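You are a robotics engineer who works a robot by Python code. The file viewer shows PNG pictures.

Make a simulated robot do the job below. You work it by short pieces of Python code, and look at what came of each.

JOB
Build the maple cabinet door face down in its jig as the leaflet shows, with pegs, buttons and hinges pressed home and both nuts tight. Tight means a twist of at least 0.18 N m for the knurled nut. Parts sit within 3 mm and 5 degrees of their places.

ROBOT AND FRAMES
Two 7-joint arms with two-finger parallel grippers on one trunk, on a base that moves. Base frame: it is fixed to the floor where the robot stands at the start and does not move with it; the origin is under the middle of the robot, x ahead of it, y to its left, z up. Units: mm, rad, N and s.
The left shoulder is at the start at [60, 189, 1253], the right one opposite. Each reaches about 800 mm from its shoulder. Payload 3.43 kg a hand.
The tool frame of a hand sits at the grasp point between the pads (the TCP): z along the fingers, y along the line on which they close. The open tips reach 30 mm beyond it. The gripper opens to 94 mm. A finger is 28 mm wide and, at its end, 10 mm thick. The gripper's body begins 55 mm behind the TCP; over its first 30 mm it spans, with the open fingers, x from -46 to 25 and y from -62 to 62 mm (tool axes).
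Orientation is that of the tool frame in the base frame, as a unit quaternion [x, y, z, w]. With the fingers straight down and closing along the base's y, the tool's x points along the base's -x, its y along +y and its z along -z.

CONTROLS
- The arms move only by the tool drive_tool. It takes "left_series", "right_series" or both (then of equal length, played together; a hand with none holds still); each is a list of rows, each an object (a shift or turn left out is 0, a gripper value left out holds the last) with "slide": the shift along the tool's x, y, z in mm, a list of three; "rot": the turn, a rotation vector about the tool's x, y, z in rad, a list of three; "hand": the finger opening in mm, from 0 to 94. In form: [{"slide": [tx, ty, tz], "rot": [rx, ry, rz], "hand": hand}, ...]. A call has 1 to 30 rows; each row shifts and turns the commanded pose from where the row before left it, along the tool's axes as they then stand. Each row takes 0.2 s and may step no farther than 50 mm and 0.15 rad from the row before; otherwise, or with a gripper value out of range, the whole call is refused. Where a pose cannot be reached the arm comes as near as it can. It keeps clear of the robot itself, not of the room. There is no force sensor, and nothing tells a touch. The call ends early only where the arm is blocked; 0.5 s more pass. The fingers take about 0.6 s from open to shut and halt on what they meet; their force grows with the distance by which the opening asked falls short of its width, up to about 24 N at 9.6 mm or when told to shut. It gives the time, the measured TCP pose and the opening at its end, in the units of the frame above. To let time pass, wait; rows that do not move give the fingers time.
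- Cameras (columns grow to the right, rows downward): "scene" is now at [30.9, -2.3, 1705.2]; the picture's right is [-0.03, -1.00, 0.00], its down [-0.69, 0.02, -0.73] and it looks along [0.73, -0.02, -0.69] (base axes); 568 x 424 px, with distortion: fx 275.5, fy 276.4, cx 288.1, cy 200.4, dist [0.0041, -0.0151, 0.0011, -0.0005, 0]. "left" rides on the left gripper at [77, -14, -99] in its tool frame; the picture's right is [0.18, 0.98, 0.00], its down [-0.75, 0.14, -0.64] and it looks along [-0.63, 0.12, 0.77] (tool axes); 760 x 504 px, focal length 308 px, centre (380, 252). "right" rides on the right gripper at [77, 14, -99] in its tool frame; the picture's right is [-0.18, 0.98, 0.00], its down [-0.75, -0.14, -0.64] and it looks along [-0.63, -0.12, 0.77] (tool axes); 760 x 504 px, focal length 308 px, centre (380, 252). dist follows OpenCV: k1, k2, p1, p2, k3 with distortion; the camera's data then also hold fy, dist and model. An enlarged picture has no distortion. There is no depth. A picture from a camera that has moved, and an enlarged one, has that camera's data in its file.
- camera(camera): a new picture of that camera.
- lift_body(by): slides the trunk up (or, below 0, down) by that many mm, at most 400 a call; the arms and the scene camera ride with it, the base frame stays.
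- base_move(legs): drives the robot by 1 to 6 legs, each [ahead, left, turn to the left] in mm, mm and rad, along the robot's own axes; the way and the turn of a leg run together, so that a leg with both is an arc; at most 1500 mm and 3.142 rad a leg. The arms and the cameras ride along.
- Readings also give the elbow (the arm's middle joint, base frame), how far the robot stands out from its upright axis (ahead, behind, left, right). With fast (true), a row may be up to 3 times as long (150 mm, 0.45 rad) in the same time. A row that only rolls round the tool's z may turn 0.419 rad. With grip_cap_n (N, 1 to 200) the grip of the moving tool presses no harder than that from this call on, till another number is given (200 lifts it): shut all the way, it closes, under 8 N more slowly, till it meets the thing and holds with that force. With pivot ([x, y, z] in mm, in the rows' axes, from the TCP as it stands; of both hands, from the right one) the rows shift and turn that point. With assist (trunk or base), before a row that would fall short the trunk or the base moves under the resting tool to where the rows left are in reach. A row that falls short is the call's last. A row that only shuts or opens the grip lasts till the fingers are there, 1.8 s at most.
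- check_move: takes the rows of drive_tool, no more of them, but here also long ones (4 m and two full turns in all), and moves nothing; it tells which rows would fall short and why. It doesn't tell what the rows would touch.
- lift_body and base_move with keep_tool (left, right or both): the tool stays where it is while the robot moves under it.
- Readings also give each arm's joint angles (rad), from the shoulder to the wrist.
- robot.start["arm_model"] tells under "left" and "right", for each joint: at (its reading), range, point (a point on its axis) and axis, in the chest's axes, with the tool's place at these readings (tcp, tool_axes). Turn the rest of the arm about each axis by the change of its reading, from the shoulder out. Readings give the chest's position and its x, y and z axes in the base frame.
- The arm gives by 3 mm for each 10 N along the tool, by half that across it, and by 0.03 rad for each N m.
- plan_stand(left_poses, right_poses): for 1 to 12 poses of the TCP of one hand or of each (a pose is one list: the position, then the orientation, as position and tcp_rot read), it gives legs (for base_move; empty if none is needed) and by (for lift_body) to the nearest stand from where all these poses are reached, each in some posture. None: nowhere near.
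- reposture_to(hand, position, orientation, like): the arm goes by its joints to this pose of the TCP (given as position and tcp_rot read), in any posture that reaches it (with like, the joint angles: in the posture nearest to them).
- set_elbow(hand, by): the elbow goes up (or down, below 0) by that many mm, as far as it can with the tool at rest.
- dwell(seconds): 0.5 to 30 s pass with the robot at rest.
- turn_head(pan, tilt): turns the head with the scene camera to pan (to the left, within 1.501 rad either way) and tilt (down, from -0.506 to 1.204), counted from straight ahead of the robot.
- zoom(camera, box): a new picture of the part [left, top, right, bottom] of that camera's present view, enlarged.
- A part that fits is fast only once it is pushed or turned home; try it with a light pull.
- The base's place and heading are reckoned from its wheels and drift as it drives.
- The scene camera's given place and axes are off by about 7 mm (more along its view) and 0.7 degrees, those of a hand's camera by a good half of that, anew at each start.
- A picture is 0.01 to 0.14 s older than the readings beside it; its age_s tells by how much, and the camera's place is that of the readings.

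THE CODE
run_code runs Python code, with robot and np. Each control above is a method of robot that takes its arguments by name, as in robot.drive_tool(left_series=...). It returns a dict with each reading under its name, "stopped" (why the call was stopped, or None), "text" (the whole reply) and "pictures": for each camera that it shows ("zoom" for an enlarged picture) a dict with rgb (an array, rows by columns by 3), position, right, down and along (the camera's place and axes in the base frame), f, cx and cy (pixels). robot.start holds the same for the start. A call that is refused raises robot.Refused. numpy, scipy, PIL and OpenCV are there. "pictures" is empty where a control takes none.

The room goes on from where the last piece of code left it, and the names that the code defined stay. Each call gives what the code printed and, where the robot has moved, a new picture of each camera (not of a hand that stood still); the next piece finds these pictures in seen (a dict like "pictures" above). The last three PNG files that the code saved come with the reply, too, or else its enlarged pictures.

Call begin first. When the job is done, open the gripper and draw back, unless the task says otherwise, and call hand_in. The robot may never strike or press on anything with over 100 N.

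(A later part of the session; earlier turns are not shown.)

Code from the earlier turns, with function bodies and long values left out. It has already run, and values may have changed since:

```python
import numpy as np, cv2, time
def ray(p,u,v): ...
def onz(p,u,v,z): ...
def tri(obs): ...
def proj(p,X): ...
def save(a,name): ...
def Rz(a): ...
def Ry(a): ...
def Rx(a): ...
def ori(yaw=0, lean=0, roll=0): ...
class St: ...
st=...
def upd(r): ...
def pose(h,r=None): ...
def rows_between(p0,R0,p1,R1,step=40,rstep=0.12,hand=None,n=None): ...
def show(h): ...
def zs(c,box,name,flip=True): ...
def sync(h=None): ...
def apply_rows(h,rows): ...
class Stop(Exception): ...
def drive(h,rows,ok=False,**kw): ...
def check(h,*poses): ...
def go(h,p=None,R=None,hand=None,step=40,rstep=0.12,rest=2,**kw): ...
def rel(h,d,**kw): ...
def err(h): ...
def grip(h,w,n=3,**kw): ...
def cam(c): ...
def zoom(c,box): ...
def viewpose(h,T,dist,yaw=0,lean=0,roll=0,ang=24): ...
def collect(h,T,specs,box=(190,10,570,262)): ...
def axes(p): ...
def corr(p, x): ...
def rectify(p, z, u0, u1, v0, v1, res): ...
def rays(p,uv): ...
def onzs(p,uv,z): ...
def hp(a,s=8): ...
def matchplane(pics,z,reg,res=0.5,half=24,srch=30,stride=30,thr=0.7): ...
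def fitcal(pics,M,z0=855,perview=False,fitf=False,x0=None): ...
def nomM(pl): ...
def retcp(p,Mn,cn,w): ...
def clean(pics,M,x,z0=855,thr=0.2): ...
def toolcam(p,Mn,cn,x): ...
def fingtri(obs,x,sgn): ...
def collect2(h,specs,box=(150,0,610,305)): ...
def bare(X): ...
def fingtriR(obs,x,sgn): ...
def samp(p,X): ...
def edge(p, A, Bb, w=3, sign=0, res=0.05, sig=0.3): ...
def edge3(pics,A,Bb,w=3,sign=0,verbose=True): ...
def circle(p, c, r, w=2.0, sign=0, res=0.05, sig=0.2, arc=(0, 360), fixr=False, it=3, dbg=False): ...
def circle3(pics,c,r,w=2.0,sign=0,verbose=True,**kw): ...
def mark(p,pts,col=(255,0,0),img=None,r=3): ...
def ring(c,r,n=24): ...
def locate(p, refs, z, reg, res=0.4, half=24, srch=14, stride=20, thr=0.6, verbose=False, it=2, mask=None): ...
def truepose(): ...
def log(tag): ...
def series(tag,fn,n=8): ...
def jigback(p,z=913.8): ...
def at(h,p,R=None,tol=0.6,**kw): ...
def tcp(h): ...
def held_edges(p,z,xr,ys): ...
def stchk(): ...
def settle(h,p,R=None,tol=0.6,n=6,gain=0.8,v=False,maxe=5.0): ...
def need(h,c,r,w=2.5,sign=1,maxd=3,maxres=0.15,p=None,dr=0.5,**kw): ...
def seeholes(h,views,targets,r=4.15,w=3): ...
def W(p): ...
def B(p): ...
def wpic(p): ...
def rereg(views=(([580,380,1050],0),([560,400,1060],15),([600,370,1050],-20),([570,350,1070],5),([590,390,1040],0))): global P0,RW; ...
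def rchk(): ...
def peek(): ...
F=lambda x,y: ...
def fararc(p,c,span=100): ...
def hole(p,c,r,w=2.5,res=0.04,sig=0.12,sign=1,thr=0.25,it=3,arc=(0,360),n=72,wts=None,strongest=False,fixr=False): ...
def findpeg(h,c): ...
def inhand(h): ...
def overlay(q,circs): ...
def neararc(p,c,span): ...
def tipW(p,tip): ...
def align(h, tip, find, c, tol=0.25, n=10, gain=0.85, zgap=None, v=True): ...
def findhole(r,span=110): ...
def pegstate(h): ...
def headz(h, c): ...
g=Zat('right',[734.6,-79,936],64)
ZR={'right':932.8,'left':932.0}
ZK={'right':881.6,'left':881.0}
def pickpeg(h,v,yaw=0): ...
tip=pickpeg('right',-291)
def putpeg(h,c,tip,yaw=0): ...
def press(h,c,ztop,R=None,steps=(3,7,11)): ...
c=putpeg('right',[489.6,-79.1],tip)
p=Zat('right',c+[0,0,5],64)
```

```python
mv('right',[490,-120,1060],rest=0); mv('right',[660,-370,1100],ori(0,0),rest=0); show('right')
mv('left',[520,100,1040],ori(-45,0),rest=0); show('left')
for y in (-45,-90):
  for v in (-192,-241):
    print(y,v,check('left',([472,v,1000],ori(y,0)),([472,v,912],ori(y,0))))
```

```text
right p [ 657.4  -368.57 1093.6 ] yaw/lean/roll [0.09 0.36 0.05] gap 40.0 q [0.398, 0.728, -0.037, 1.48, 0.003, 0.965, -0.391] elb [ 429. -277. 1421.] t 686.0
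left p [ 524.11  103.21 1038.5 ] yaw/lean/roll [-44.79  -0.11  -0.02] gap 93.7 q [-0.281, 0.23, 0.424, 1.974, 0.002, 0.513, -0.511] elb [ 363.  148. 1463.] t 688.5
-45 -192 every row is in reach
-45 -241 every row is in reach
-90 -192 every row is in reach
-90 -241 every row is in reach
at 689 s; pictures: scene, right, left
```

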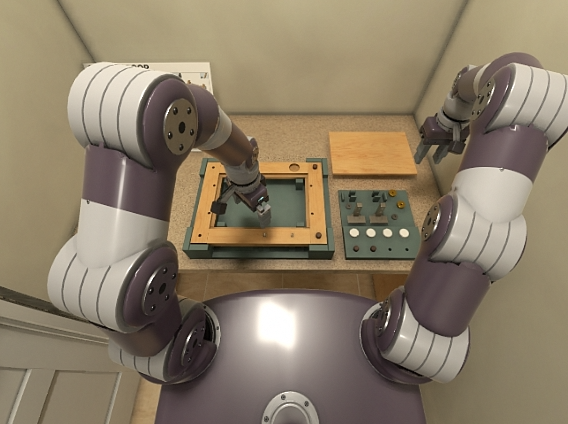

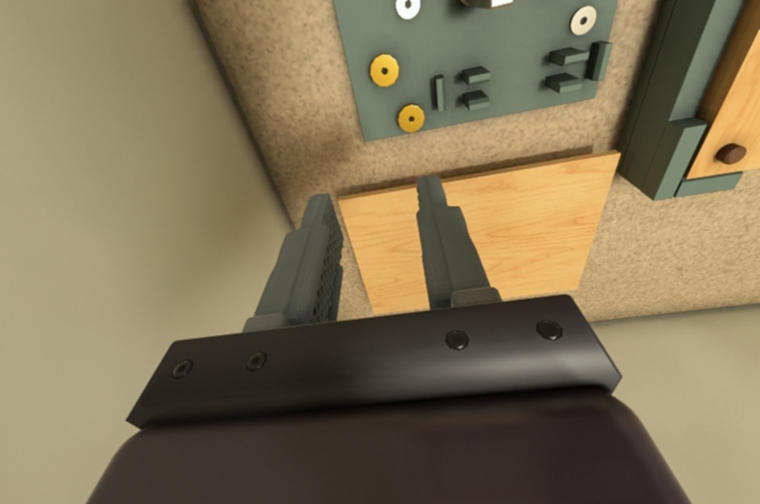

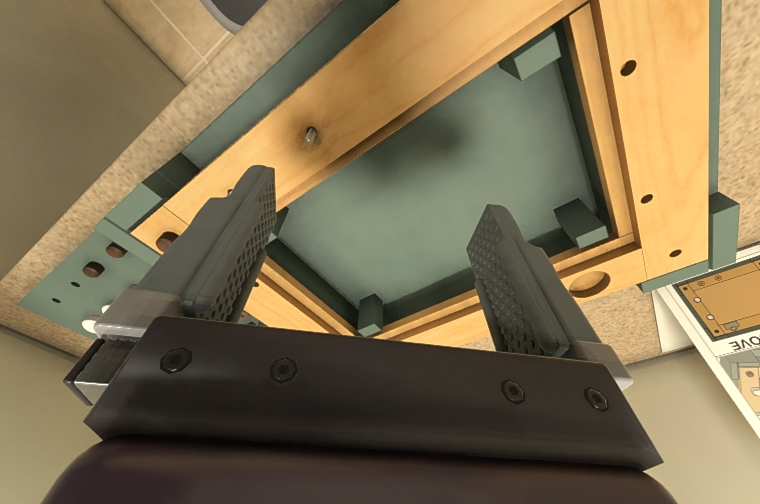

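```python
mv('left',[490,-100,1020],ori(-45,0),hand=32,rest=0)
tip=pickpeg('left',-241.2,yaw=-45); print(tip); save(st.q,'a.png'); show('left')
```

```text
peg at [ 471.96 -240.12  890.1 ] (8.210869166443649, 0.23542429028783118)
grip at [ 471.49 -240.24  912.61] gap 14.5
head foot (array([-2.02,  0.17, 31.61]), 8.0, 0.015016618346509247) tip (array([-1.37,  0.12, 48.11]), 3.839408980459922, 0.007615022152860806)
[-1.7   0.15 49.11]
left p [ 473.84 -240.09 1008.7 ] yaw/lean/roll [-45.02  -0.31  -0.18] gap 14.5 q [-1.031, 0.834, 0.213, 1.213, 0.005, 0.885, 0.234] elb [ 354.  -43. 1359.] t 702.2
at 702 s; pictures: scene, left, a.png
```

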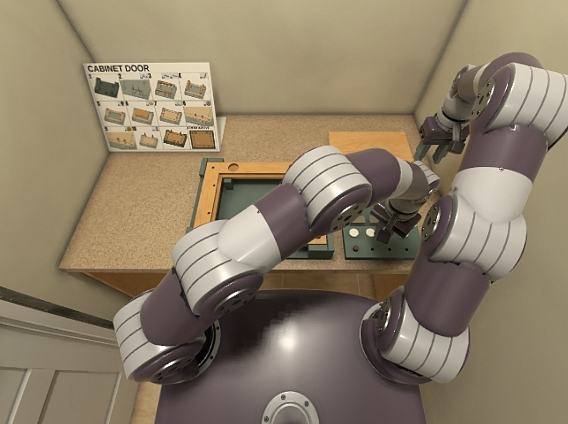

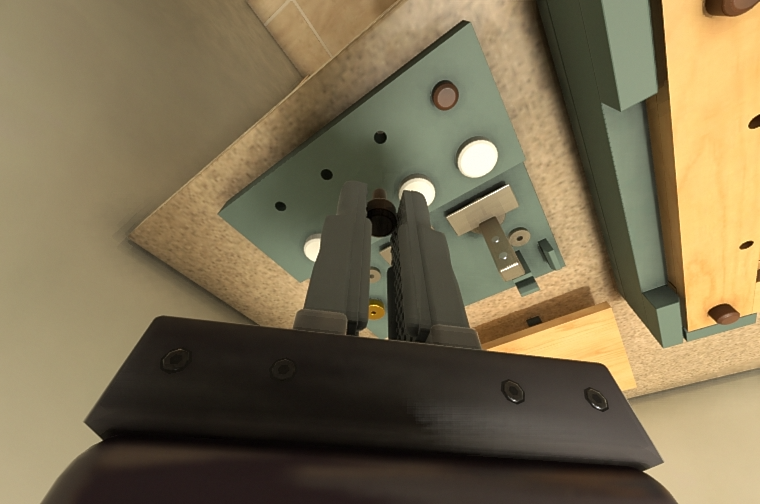

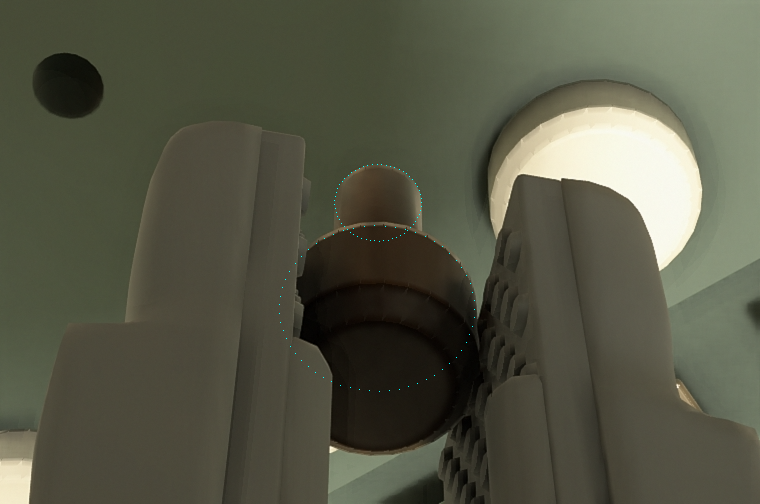

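```python
mv('left',[500,-100,1020],rest=0); mv('left',[620,150,1020],ori(-10,0),rest=0)
tip[0]+=0.3
c=putpeg('left',[735.6,258.3],tip)
press('left',c,943.4)
grip('left',40,n=3); p=Zat('left',c+[0,0,5],64); save(flip(p),'a.png'); print(c)
```

```text
off [-0.47 -1.59] tip above by 7.0
Traceback (most recent call last):
  File "code100", line 5, in putpeg
    c,e=align(h,tip,findhole(4.48),c,zgap=4.5,tol=0.3)
        ~~~~~^^^^^^^^^^^^^^^^^^^^^^^^^^^^^^^^^^^^^^^^^
  File "code93", line 10, in align
    p=Zat(h,c,64); c2=find(p,c); w=tipW(p,tip); e=(c2-w);
                      ~~~~^^^^^
  File "code93", line 20, in f
    def f(p,c): return need(p['cam'],c,r,w=2.5,p=p,arc=neararc(p,c,span),fixr=True,maxres=0.08)
                       ~~~~^^^^^^^^^^^^^^^^^^^^^^^^^^^^^^^^^^^^^^^^^^^^^^^^^^^^^^^^^^^^^^^^^^^^
  File "code73", line 25, in need
    save(mark(p,ring(c,r)),'fail.png'); raise Stop('circle not found near %s: %s'%(c,e))
                                        ^^^^^^^^^^^^^^^^^^^^^^^^^^^^^^^^^^^^^^^^^^^^^^^^
Stop: circle not found near [735.87 257.54 932.  ]: (array([736.05, 256.67, 932.  ]), 4.48, 0.188895321589448)
at 710 s; pictures: scene, left, fail.png
```

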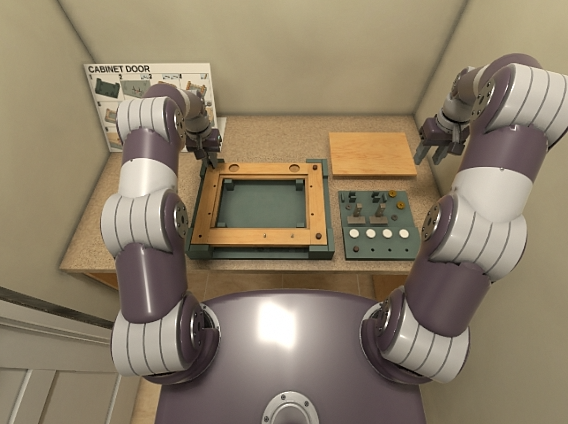

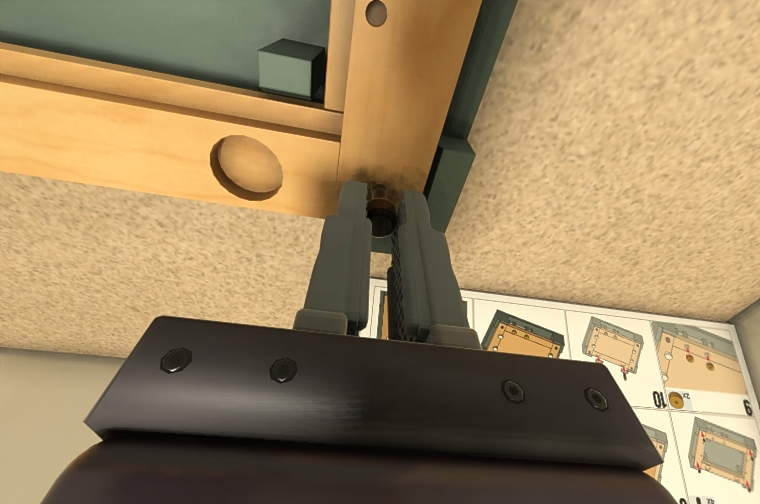

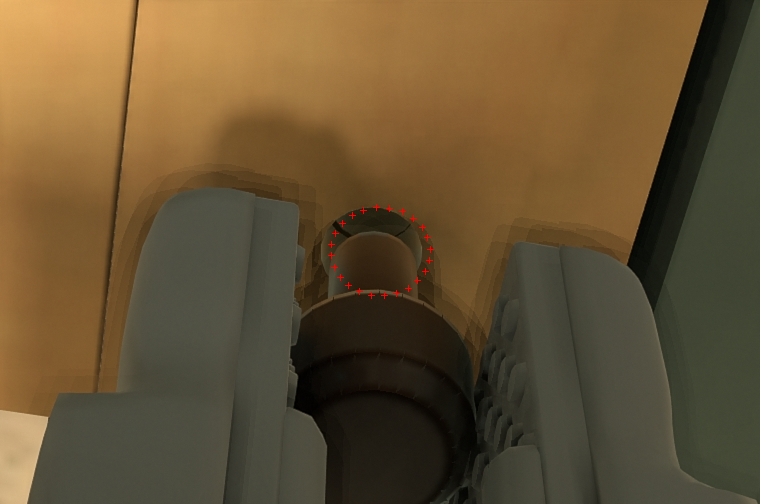

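```python
p=Zat('left',[735.9,256.8,932],64)
for thr in (0.25,0.5,0.7): print(thr,hole(p,[735.9,256.8,932],4.48,arc=neararc(p,[735.9,256.8],100),thr=thr), hole(p,[735.9,256.8,932],4.48,arc=neararc(p,[735.9,256.8],100),thr=thr,fixr=True))
def findhole(r,span=100):
    def f(p,c): return need(p['cam'],c,r,w=2.5,p=p,arc=neararc(p,c,span),fixr=True,maxres=0.15,thr=0.55)
    return f
c=putpeg('left',[735.9,256.8],tip)
press('left',c,943.4)
grip('left',40,n=3); p=Zat('left',c+[0,0,5],64); save(flip(p),'a.png'); print(c)
```

```text
0.25 (array([738.28, 256.85, 932.  ]), 6.650516090252118, 0.11538794188253032) (array([736.04, 256.69, 932.  ]), 4.48, 0.16795678962477734)
0.5 (array([737.47, 257.  , 932.  ]), 5.870272165696225, 0.1063206591836785) (array([736.04, 256.68, 932.  ]), 4.48, 0.1518593577693821)
0.7 (array([737.49, 256.95, 932.  ]), 5.86702540182987, 0.08405825936196365) (array([736.04, 256.72, 932.  ]), 4.48, 0.00953652908929481)
  off [-1.11  0.01] tip above by 7.3
  off [-0.32 -0.39] tip above by 4.4
  off [0.31 0.08] tip above by 5.2
  off [ 0.17 -0.  ] tip above by 5.1
  tip depth 3.9 lag 0.6 head in hand [-1.99  0.15]
  tip depth 9.9 lag 2.6 head in hand [-1.62  0.1 ]
  tip depth 16.7 lag 4.8 head in hand [-2.03  0.15]
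  cmd 940.4 top at 944.3 [736.01 257.93]
  cmd 936.4 top at 944.1 [735.01 257.58]
  cmd 932.4 top at 944.1 [734.95 257.57]
[735.28 258.05 932.  ]
at 733 s; pictures: scene, left, a.png
```

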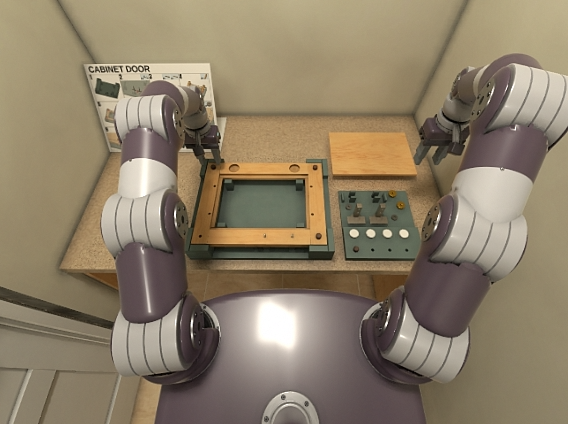

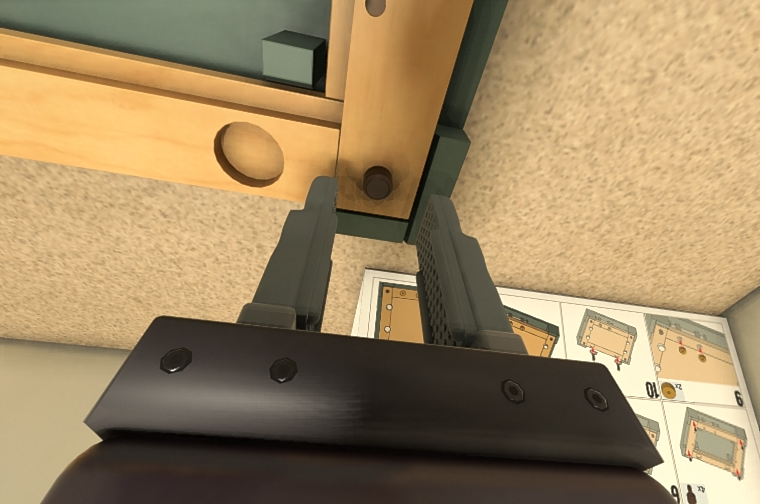

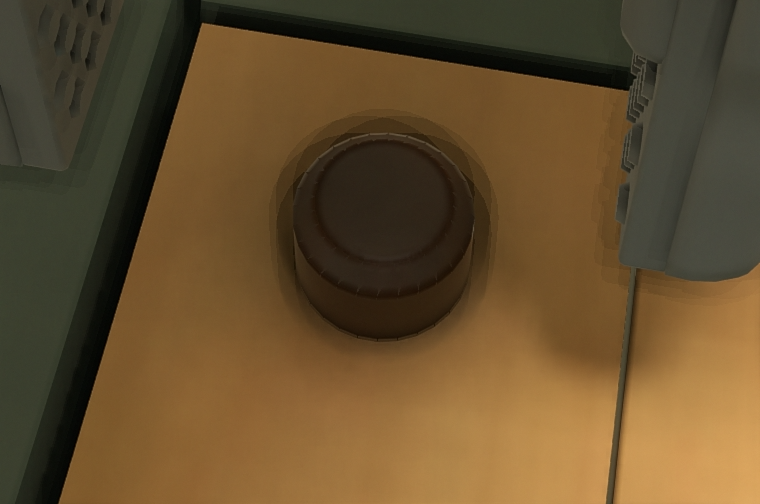

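```python
ZR['left']=932.6; ZK['left']=881.6
def findhole(r,span=100):
    def f(p,c): return need(p['cam'],c,r,w=2.5,p=p,arc=neararc(p,c,span),fixr=True,maxres=0.2,thr=0.7)
    return f
mv('left',[700,220,1020],rest=0); mv('left',[490,-100,1020],ori(-45,0),hand=32,rest=0)
tip=pickpeg('left',-191.4,yaw=-45); print(tip); save(st.q,'b.png')
mv('left',[500,-100,1020],rest=0); mv('left',[520,150,1020],ori(-10,0),rest=0)
c=putpeg('left',[489.2,257.3],tip)
press('left',c,944)
grip('left',40,n=3); p=Zat('left',c+[0,0,5],64); save(flip(p),'a.png'); print(c)
```

```text
peg at [ 472.32 -190.92  890.7 ] (8.064433370749015, 0.031213197924941483)
grip at [ 471.86 -190.49  913.55] gap 14.7
head foot (array([-0.27, -0.08, 31.95]), 8.0, 0.021776336725359613) tip (array([ 0.43, -0.16, 48.45]), 3.7853159874490325, 0.004682399208572274)
[ 0.08 -0.12 49.45]
  off [ 0.64 -0.62] tip above by 6.9
  off [0.65 0.52] tip above by 4.2
  off [ 0.59 -0.1 ] tip above by 4.8
  off [-0.14 -0.3 ] tip above by 5.0
  off [-0.14 -0.38] tip above by 5.0
  off [-0.51 -0.11] tip above by 3.6
  off [ 0.67 -0.34] tip above by 4.3
  off [ 0.55 -0.47] tip above by 4.3
  off [-1.    0.06] tip above by 4.3
  off [0.59 0.76] tip above by 4.4
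  off [-0.14  0.1 ] tip above by 4.3
  tip depth 4.2 lag 0.3 head in hand [ 0.12 -0.33]
  tip depth 9.3 lag 3.2 head in hand [ 0.22 -0.12]
Traceback (most recent call last):
  File "code105", line 9, in <module>
    c=putpeg('left',[489.2,257.3],tip)
  File "code100", line 13, in putpeg
    if d<9.5: raise Stop('stuck at the stile')
              ^^^^^^^^^^^^^^^^^^^^^^^^^^^^^^^^
Stop: stuck at the stile
at 763 s; pictures: scene, left, b.png
```

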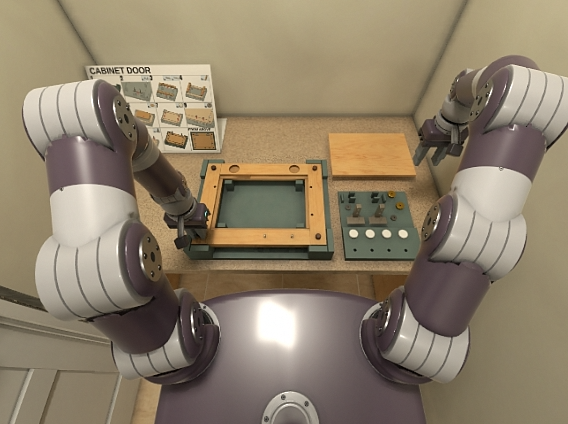

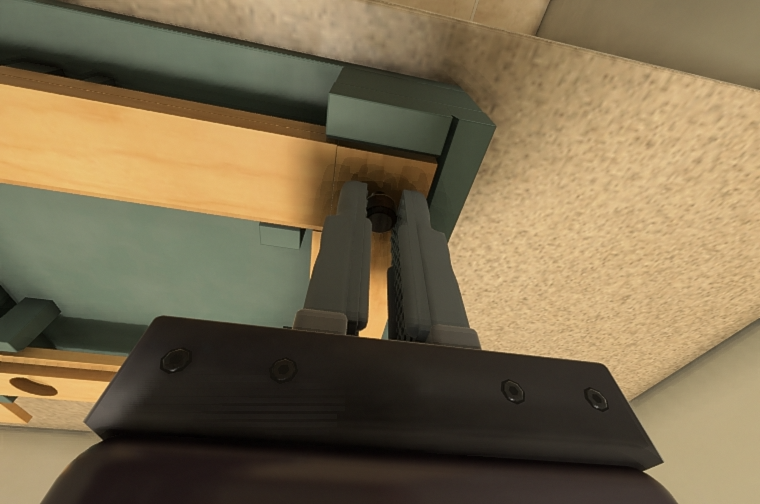

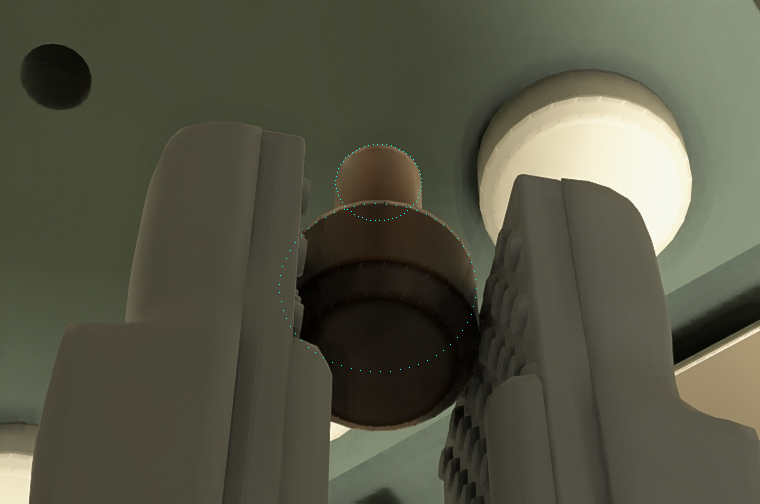

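```python
for k in range(3):
    rel('left',[0,0,-3],rest=1); t=tcp('left'); d=ZR['left']-(t[2]-tip[2]); lag=t[2]-st.cmd['left'][0][2]; print(t,'depth %.1f lag %.1f'%(d,lag))
    if lag>7: break
```

```text
[490.83 258.65 970.98] depth 11.1 lag 4.4
[490.94 257.68 965.81] depth 16.2 lag 2.3
[490.16 257.96 966.42] depth 15.6 lag 5.9
at 765 s; pictures: scene, left
```

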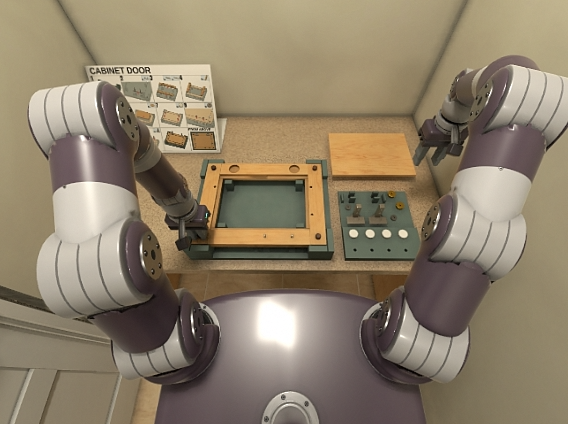

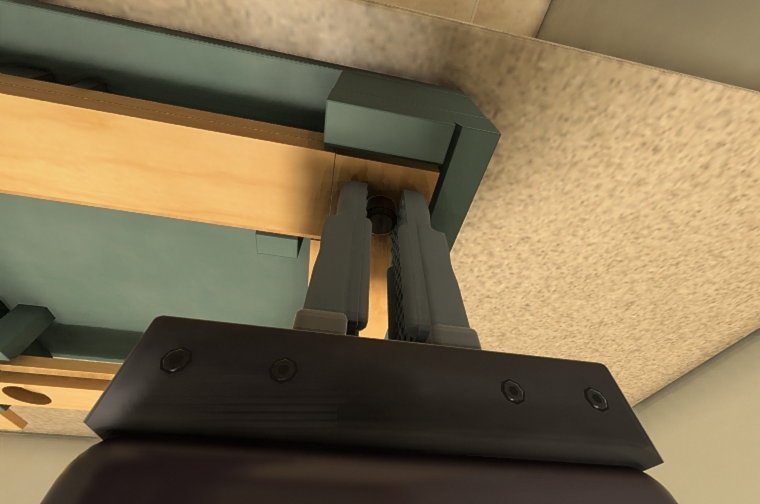

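```python
rel('left',[0,0,5],rest=0); grip('left',30,n=1); rel('left',[0,0,28],step=8,rest=0)
c=np.array([490,257.7,932.6])
press('left',c,944.5)
grip('left',40,n=3); p=Zat('left',c+[0,0,5],64); save(flip(p),'a.png')
```

```text
cmd 941.5 top at 944.6 [490.25 256.13]
  cmd 937.5 top at 944.2 [490.91 255.87]
  cmd 933.5 top at 944.1 [490.83 255.79]
at 775 s; pictures: scene, left, a.png
```

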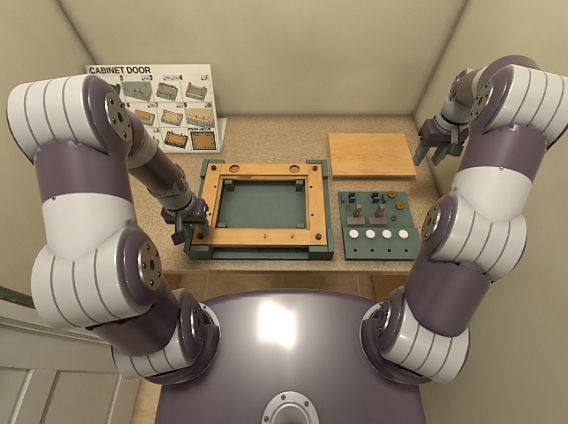

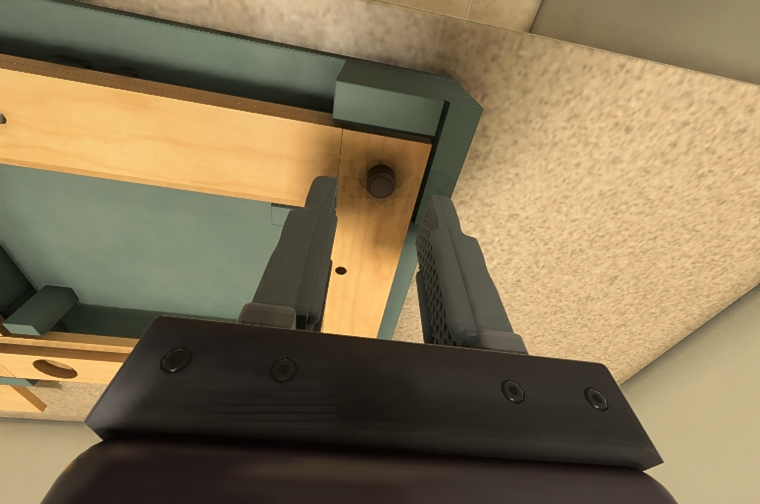

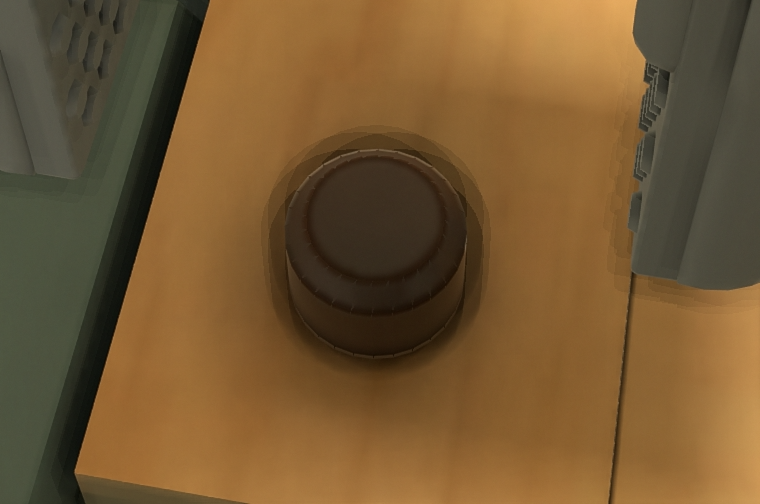

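```python
mv('left',[500,250,1060],ori(0,0),hand=94,rest=0)
mv('right',[560,-300,1060],ori(0,0),hand=94,rest=0)
r=upd(robot.base_move(legs=[[200,0,0]])); print(r['stopped'],r['robot x, y, heading'],W(r['chest position'])); sync()
mv('right',[790,-290,1080],ori(0,0),rest=4); Q1=C('right')
mv('right',[850,-320,1040],ori(-90,0),rest=4); Q2=C('right')
mv('right',[850,-220,1040],ori(-90,0),rest=4); Q3=C('right')
save(top(Q1,890,700,980,-540,-100,0.45,20),'a.png'); save(top(Q2,860.6,700,980,-540,-100,0.45,20),'b.png')
```

```text
None [329.9, 127.1, 0.364] [ 354.06   -0.19 1211.4 ]
at 787 s; pictures: scene, right, left, a.png, b.png
```

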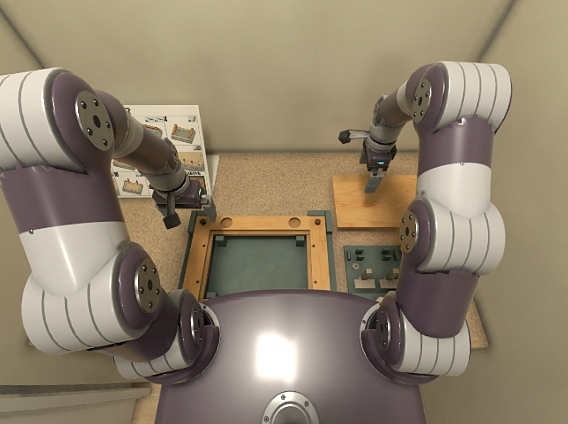

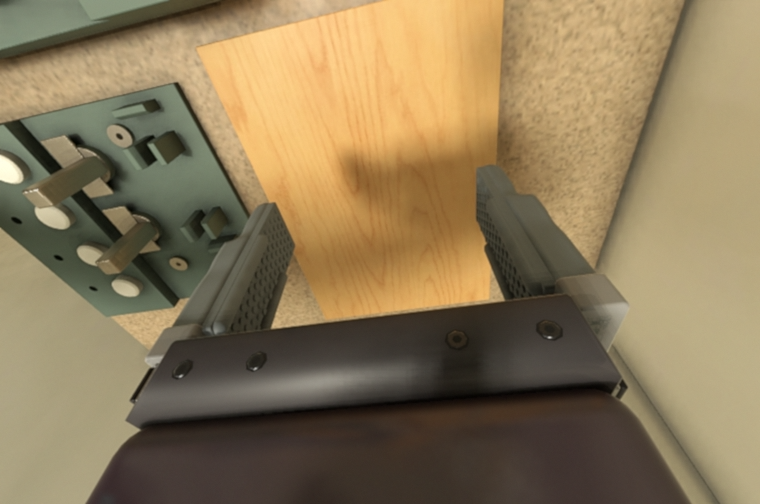

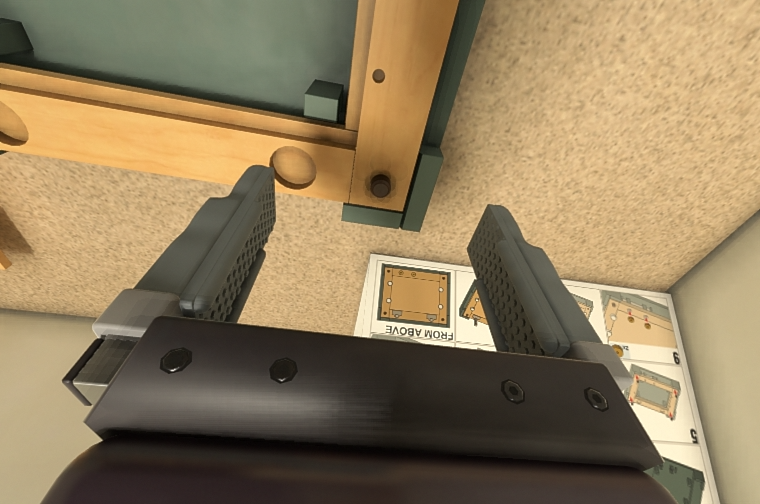

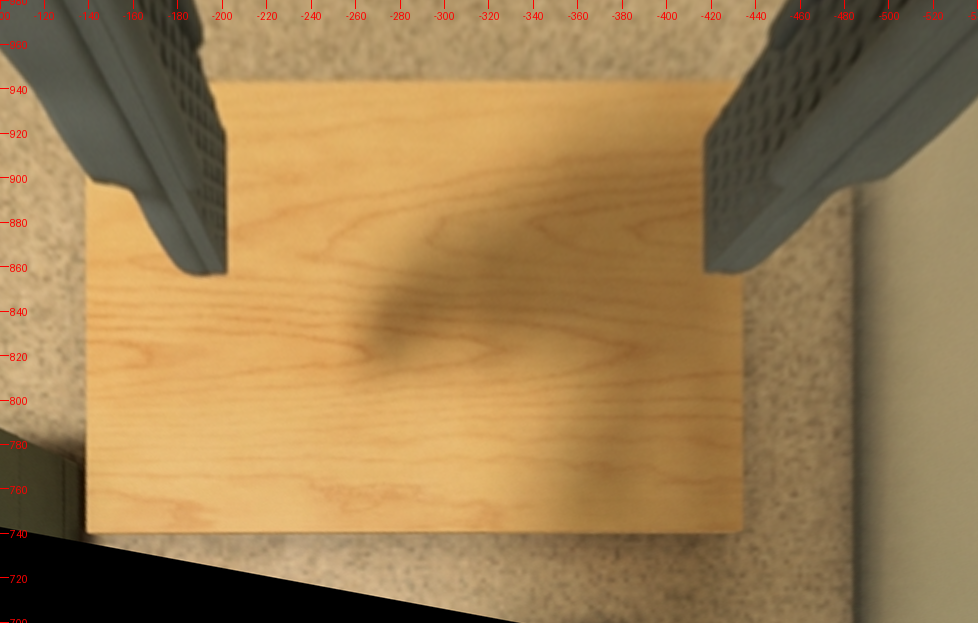

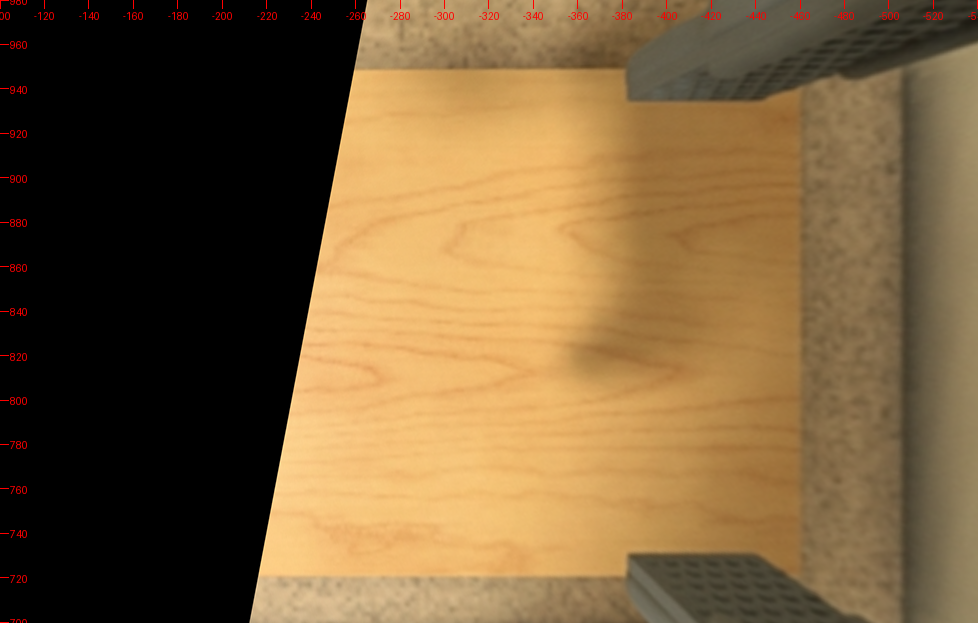

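```python
mv('left',[800,60,1060],ori(-90,0),rest=4); Q4=C('left')
mv('right',[850,-380,1040],ori(-90,0),rest=4); Q5=C('right')
mv('right',[850,-280,1040],ori(0,0),rest=4); Q6=C('right')
QQ=[Q1,Q2,Q3,Q5,Q6]
for z in (895,):
  print('right edge'); edge3([Q1,Q2,Q3,Q5],[800,-431,z],[840,-431,z],5)
  print('left edge'); edge3([Q1,Q3,Q6],[770,-141,z],[800,-141,z],4)
  print('far edge'); edge3([Q1,Q2,Q3,Q6],[940,-270,z],[940,-340,z],4)
  print('near edge'); edge3([Q2,Q3,Q5],[741,-270,z],[741,-340,z],4)
z=Zat('left',[840,-141,890],90); save(flip(z),'a.png'); Q4z=z
```

```text
right edge
n [-0.  1.] coord -429.26 z 899.53 [(-431.1, 0.55, 0.09), (-433.2, 0.78, 0.11), (-434.55, 1.2, 0.07), (-432.15, 0.55, 0.2)]
left edge
n [-0.  1.] coord -143.45 z 900.26 [(-141.05, -0.46, 0.33), (-143.5, 0.01, 0.34)]
far edge
n [1. 0.] coord 937.72 z 897.27 [(939.45, -0.8, 0.09), (939.35, -0.29, 0.36), (937.35, -0.3, 0.06), (939.45, -0.69, 0.12)]
near edge
n [1. 0.] coord 789.41 z 991.42 [(739.0, 0.54, 0.18), (742.65, 0.49, 0.48), (737.05, 0.52, 0.11)]
at 797 s; pictures: scene, right, left, a.png
```

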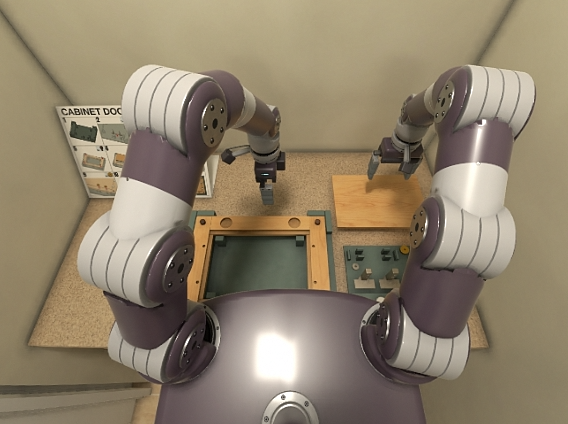

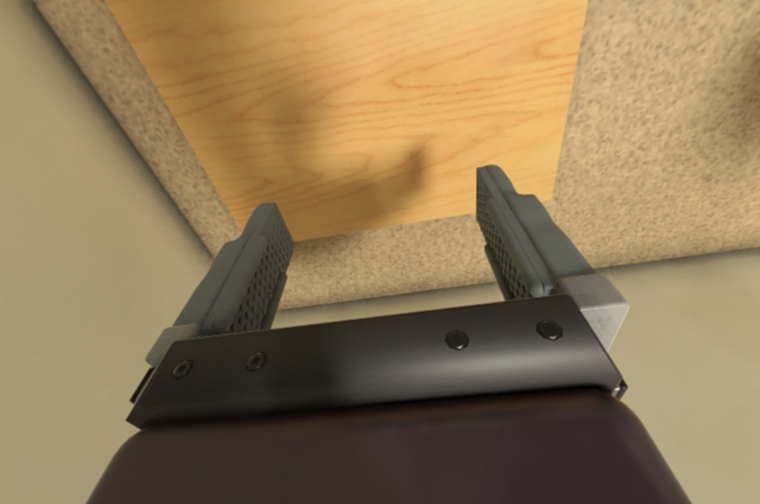

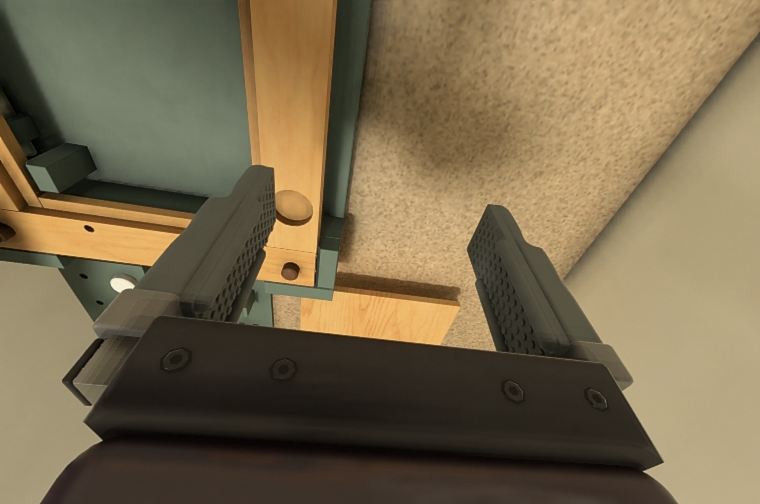

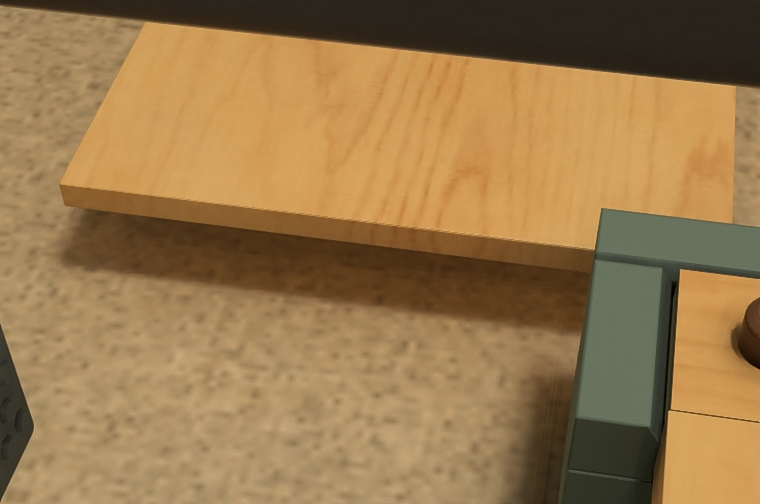

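```python
zp=899.6
def E(p,A,Bb,w=4):
    e=edge(p,A,Bb,w); 
    return None if e is None else (round(float(e[0]@np.abs(e[2])),1),round(float(e[1]),2))
for n,p in zip('Q1 Q2 Q3 Q5 Q6 Q4z'.split(),QQ+[Q4z]):
    print(n,'R',E(p,[760,-429,zp],[800,-429,zp]),E(p,[830,-429,zp],[880,-429,zp]),'L',E(p,[760,-143.5,zp],[800,-143.5,zp]),E(p,[860,-143.5,zp],[900,-143.5,zp]),
      'far',E(p,[937,-170,zp],[937,-230,zp]),E(p,[937,-300,zp],[937,-350,zp]),'near',E(p,[742,-170,zp],[742,-230,zp]),E(p,[742,-300,zp],[742,-350,zp]))
a=onz(Q4z,*F(60,183),zp); print('corner top',a,[ (z,onz(Q4z,*F(65,205),z)) for z in (890,891,892)])
mv('left',[640,150,1050],ori(0,0),rest=4); Fr1=C('left')
mv('left',[610,160,1050],ori(90,0),rest=4); Fr2=C('left')
mv('right',[700,-150,1060],ori(0,0),rest=0); mv('right',[640,-80,1050],ori(0,0),rest=4); Fr3=C('right')
zr=932.7
for n,p in (('L0',Fr1),('L90',Fr2),('R0',Fr3)):
    print(n,'back',E(p,[712.3,200,zr],[712.3,160,zr],3),E(p,[712.3,20,zr],[712.3,-30,zr],3),'front',E(p,[512.3,200,zr],[512.3,160,zr],3),'left',E(p,[580,234.8,zr],[650,234.8,zr],3),'right',E(p,[580,-56.3,zr],[650,-56.3,zr],3))
save(top(Fr2,zr,480,740,100,290,0.3,10),'a.png')
```

```text
Q1 R (-428.9, 0.1) (-432.9, 0.08) L (-142.9, 0.59) (-142.7, 0.11) far (935.4, 0.11) (935.9, 0.1) near (739.7, 0.37) (739.9, 0.27)
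Q2 R (-430.0, 0.07) (-429.7, 0.12) L None None far None (937.9, 0.39) near None (741.7, 0.19)
Q3 R (-432.9, 0.11) (-432.9, 0.09) L (-143.5, 0.37) None far (936.2, 0.28) (933.8, 0.16) near (740.0, 0.1) (740.0, 0.17)
Q5 R (-429.5, 0.32) (-429.1, 0.31) L None None far None (936.3, 0.29) near None (739.4, 0.13)
Q6 R (-428.7, 0.12) (-428.5, 0.08) L None (-143.3, 0.12) far (937.2, 0.02) (941.0, 0.08) near None None
Q4z R None None L (-142.3, 0.93) (-142.0, 0.89) far (937.9, 0.32) None near (739.8, 0.28) None
corner top [ 937.13 -142.23  899.6 ] [(890, array([ 937.91, -143.3 ,  890.  ])), (891, array([ 937.32, -142.24,  891.  ])), (892, array([ 936.73, -141.17,  892.  ]))]
L0 back (714.3, 1.01) (714.4, 1.04) front None left (233.9, 1.3) right (-57.8, 1.26)
L90 back (715.1, 1.25) None front (512.8, 0.93) left (235.2, 0.97) right None
R0 back (713.0, 0.77) (713.1, 0.24) front None left None right (-56.8, 0.31)
at 808 s; pictures: scene, right, left, a.png
```

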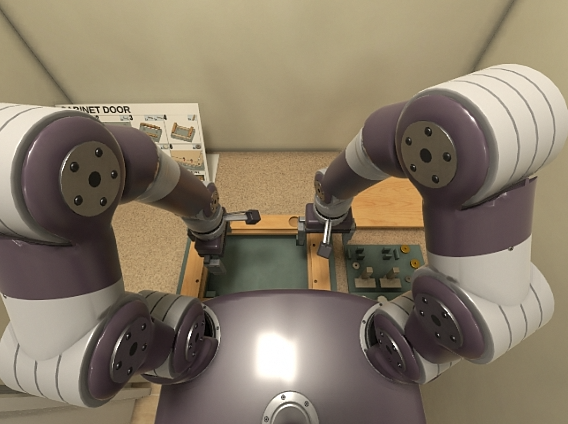

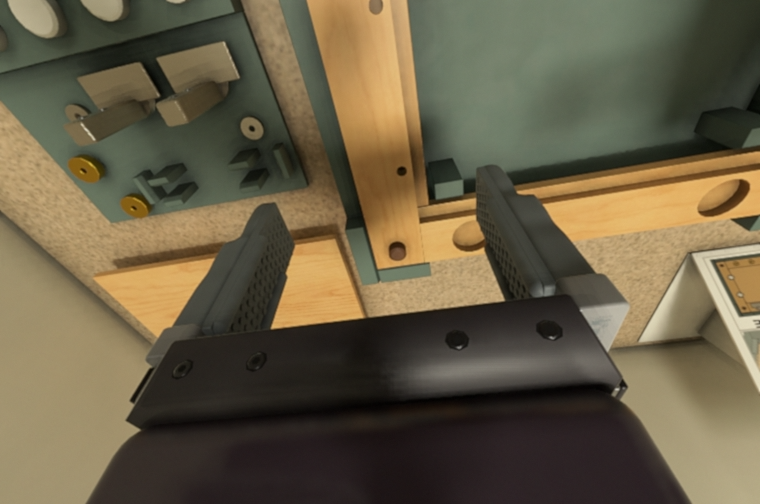

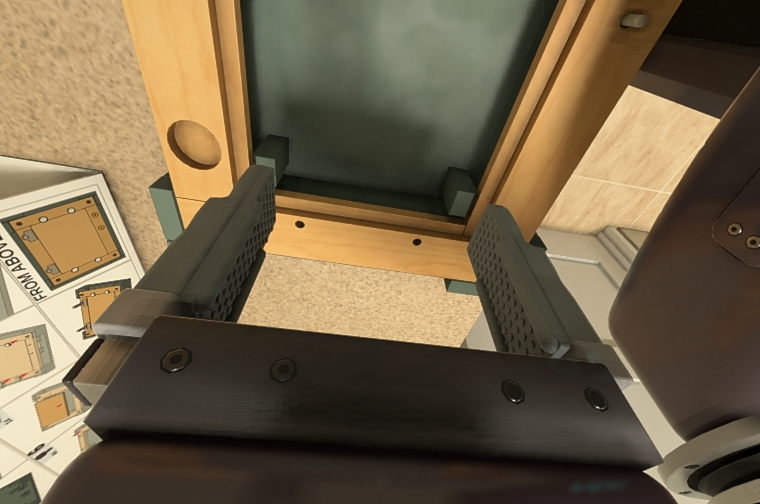

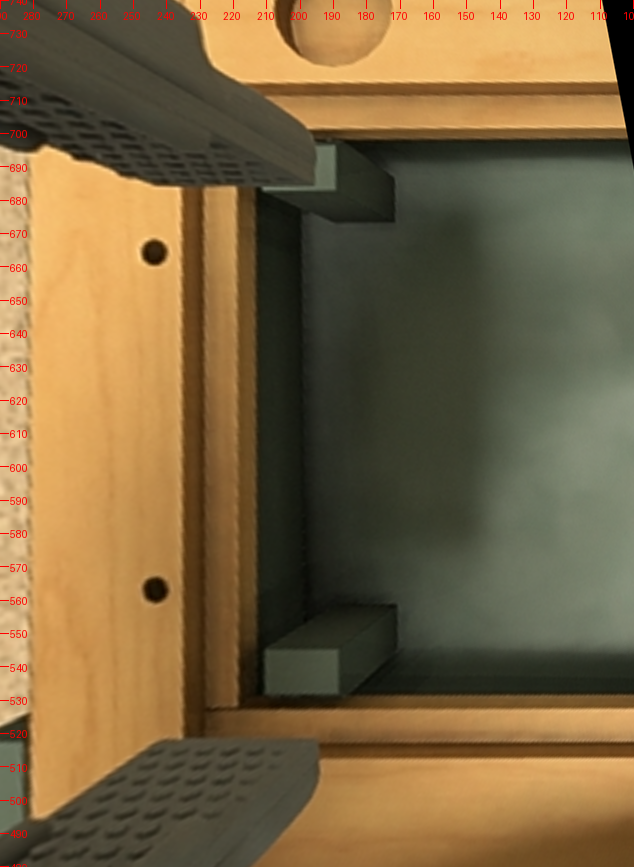

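```python
RL,RRr=ori(90,-1),ori(-90,-1)
def both(dl,dr=None,step=10,rest=1,ok=False):
    dl=np.array(dl,float); dr=dl if dr is None else np.array(dr,float)
    n=max(1,int(np.ceil(max(np.linalg.norm(dl),np.linalg.norm(dr))/step)))
    # ease in and out
    w=np.ones(n)
    if n>=6: w[0]=w[-1]=0.35; w[1]=w[-2]=0.7
    w/=w.sum(); assert n+rest<=30
    S={}
    for h,d in (('left',dl),('right',dr)):
        R=st.cmd[h][1]; S[h]=[{'slide':[float(x) for x in R.T@d*k]} for k in w]+[{}]*rest
    r=upd(robot.drive_tool(left_series=S['left'],right_series=S['right']))
    if r['stopped']: print('STOPPED',r['stopped']); sync(); raise Stop(r['stopped'])
    for h in S: apply_rows(h,S[h])
    return r
def check2(path):
    S={'left':[],'right':[]}; cur={h:st.cmd[h][0] for h in S}
    for d in path:
        d=np.array(d,float); n=int(np.ceil(np.linalg.norm(d)/60))
        for h in S: S[h]+=[{'slide':[float(x) for x in st.cmd[h][1].T@d/n]}]*n
    return robot.check_move(left_series=S['left'],right_series=S['right'])['text']
mv('right',[780,-300,1050],ori(-45,0),rest=0); mv('right',[838.4,-420,1020],RRr,step=25,rest=2); show('right')
mv('left',[760,60,1030],RL,rest=0); 
print(check('left',([838.4,-123,990],RL),([838.4,-123,924],RL)))
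mv('left',[838.4,-123,990],RL,step=25,rest=2); show('left')
s=zoom('scene',(340,110,480,215))
```

```text
right p [ 838.39 -418.11 1020.  ] yaw/lean/roll [-90.16  -0.51  -0.07] gap 94.1 q [0.504, 0.78, 0.157, 1.377, 0.01, 0.833, 1.065] elb [ 642. -310. 1383.] t 812.1
every row is in reach
left p [ 840.44 -124.11  992.  ] yaw/lean/roll [90.   -1.09  0.36] gap 94.0 q [-0.627, 0.953, 0.206, 1.045, 0.026, 0.929, 2.178] elb [ 643.   18. 1327.] t 816.7
at 817 s; pictures: scene, right, left, 1543_zoom.png
```

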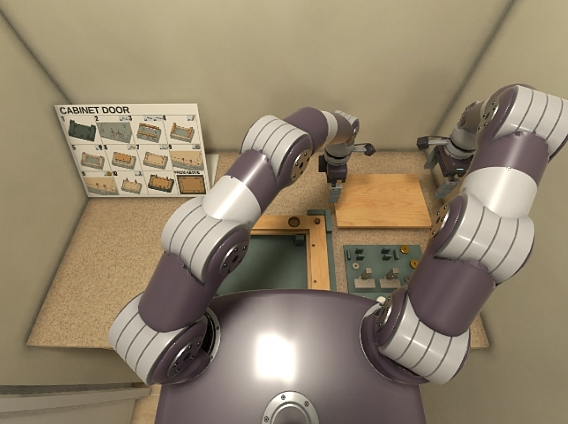

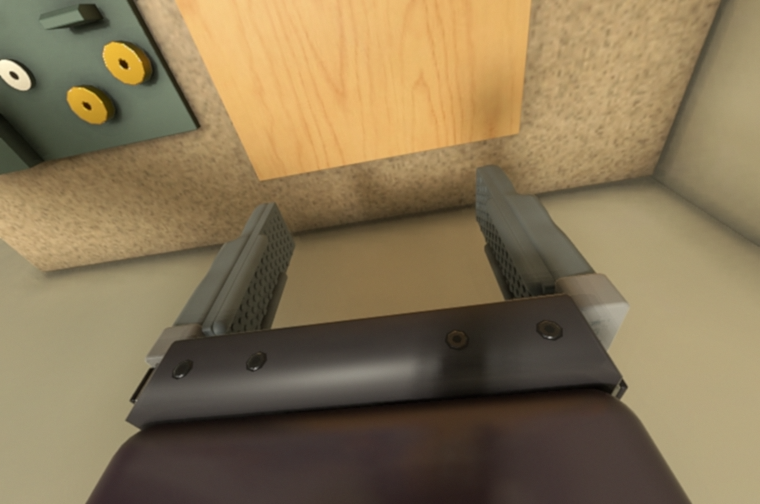

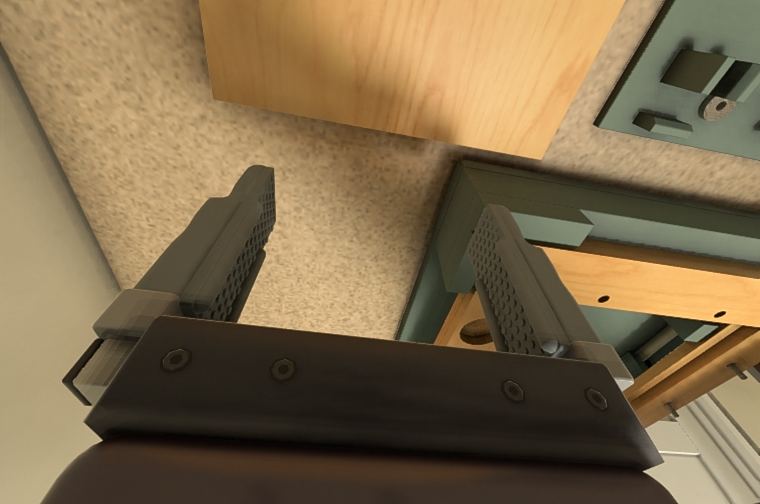

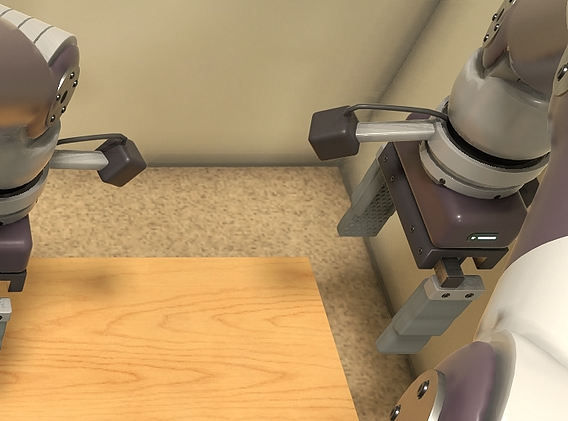

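```python
def paneledge(h,z=None,p=None):
    # panel's short edge and long edges in the hand's own frame
    p=p or C(h); q=intool(p); zt=(p['tcp'][0][2]-zp) if z is None else z
    d=p['tcp'][1].T@(np.array([838.4,-142.7 if h=='left' else -429,zp])-p['tcp'][0]) if z is None else np.array([14.,0,z])
    e1=edge(q,[d[0],-25,zt],[d[0],-5,zt],5); e2=edge(q,[d[0],5,zt],[d[0],25,zt],5)
    s1=edge(q,[40,98,zt],[65,98,zt],6); s2=edge(q,[40,-98,zt],[65,-98,zt],6)
    f=lambda e,i:np.nan if e is None else round(float(e[0][i]),2)
    print(h,'tcp',p['tcp'][0],'top at tool z %.1f'%zt,'edge x',f(e1,0),f(e2,0),'sides y',f(s1,1),f(s2,1)); return f(e1,0),f(e2,0),f(s1,1),f(s2,1)
mv('right',[838.4,-445,980],RRr,hand=70,step=12,rest=1)
at('right',[838.4,-446.5,940],RRr,step=12,tol=1.0); paneledge('right')
mv('left',[838.4,-123,980],RL,hand=70,rest=3)
at('left',[838.4,-124.5,940],RL,step=12,tol=1.0); paneledge('left'); show('left'); show('right')
```

```text
right tcp [ 838.7  -446.1   939.88] top at tool z 40.3 edge x 15.4 15.75 sides y 97.75 -97.4
left tcp [ 839.12 -123.61  940.73] top at tool z 41.1 edge x 17.24 17.29 sides y 98.0 -98.8
left p [ 838.78 -123.69  941.8 ] yaw/lean/roll [90.   -1.08 -0.05] gap 70.0 q [-0.632, 1.037, 0.239, 1.018, 0.021, 0.833, 2.185] elb [ 654.   14. 1301.] t 824.1
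right p [ 838.68 -445.82  940.4 ] yaw/lean/roll [-90.    -0.83  -0.01] gap 70.2 q [0.553, 0.972, 0.192, 1.257, 0.021, 0.724, 1.005] elb [ 662. -338. 1327.] t 824.1
at 824 s; pictures: scene, right, left
```

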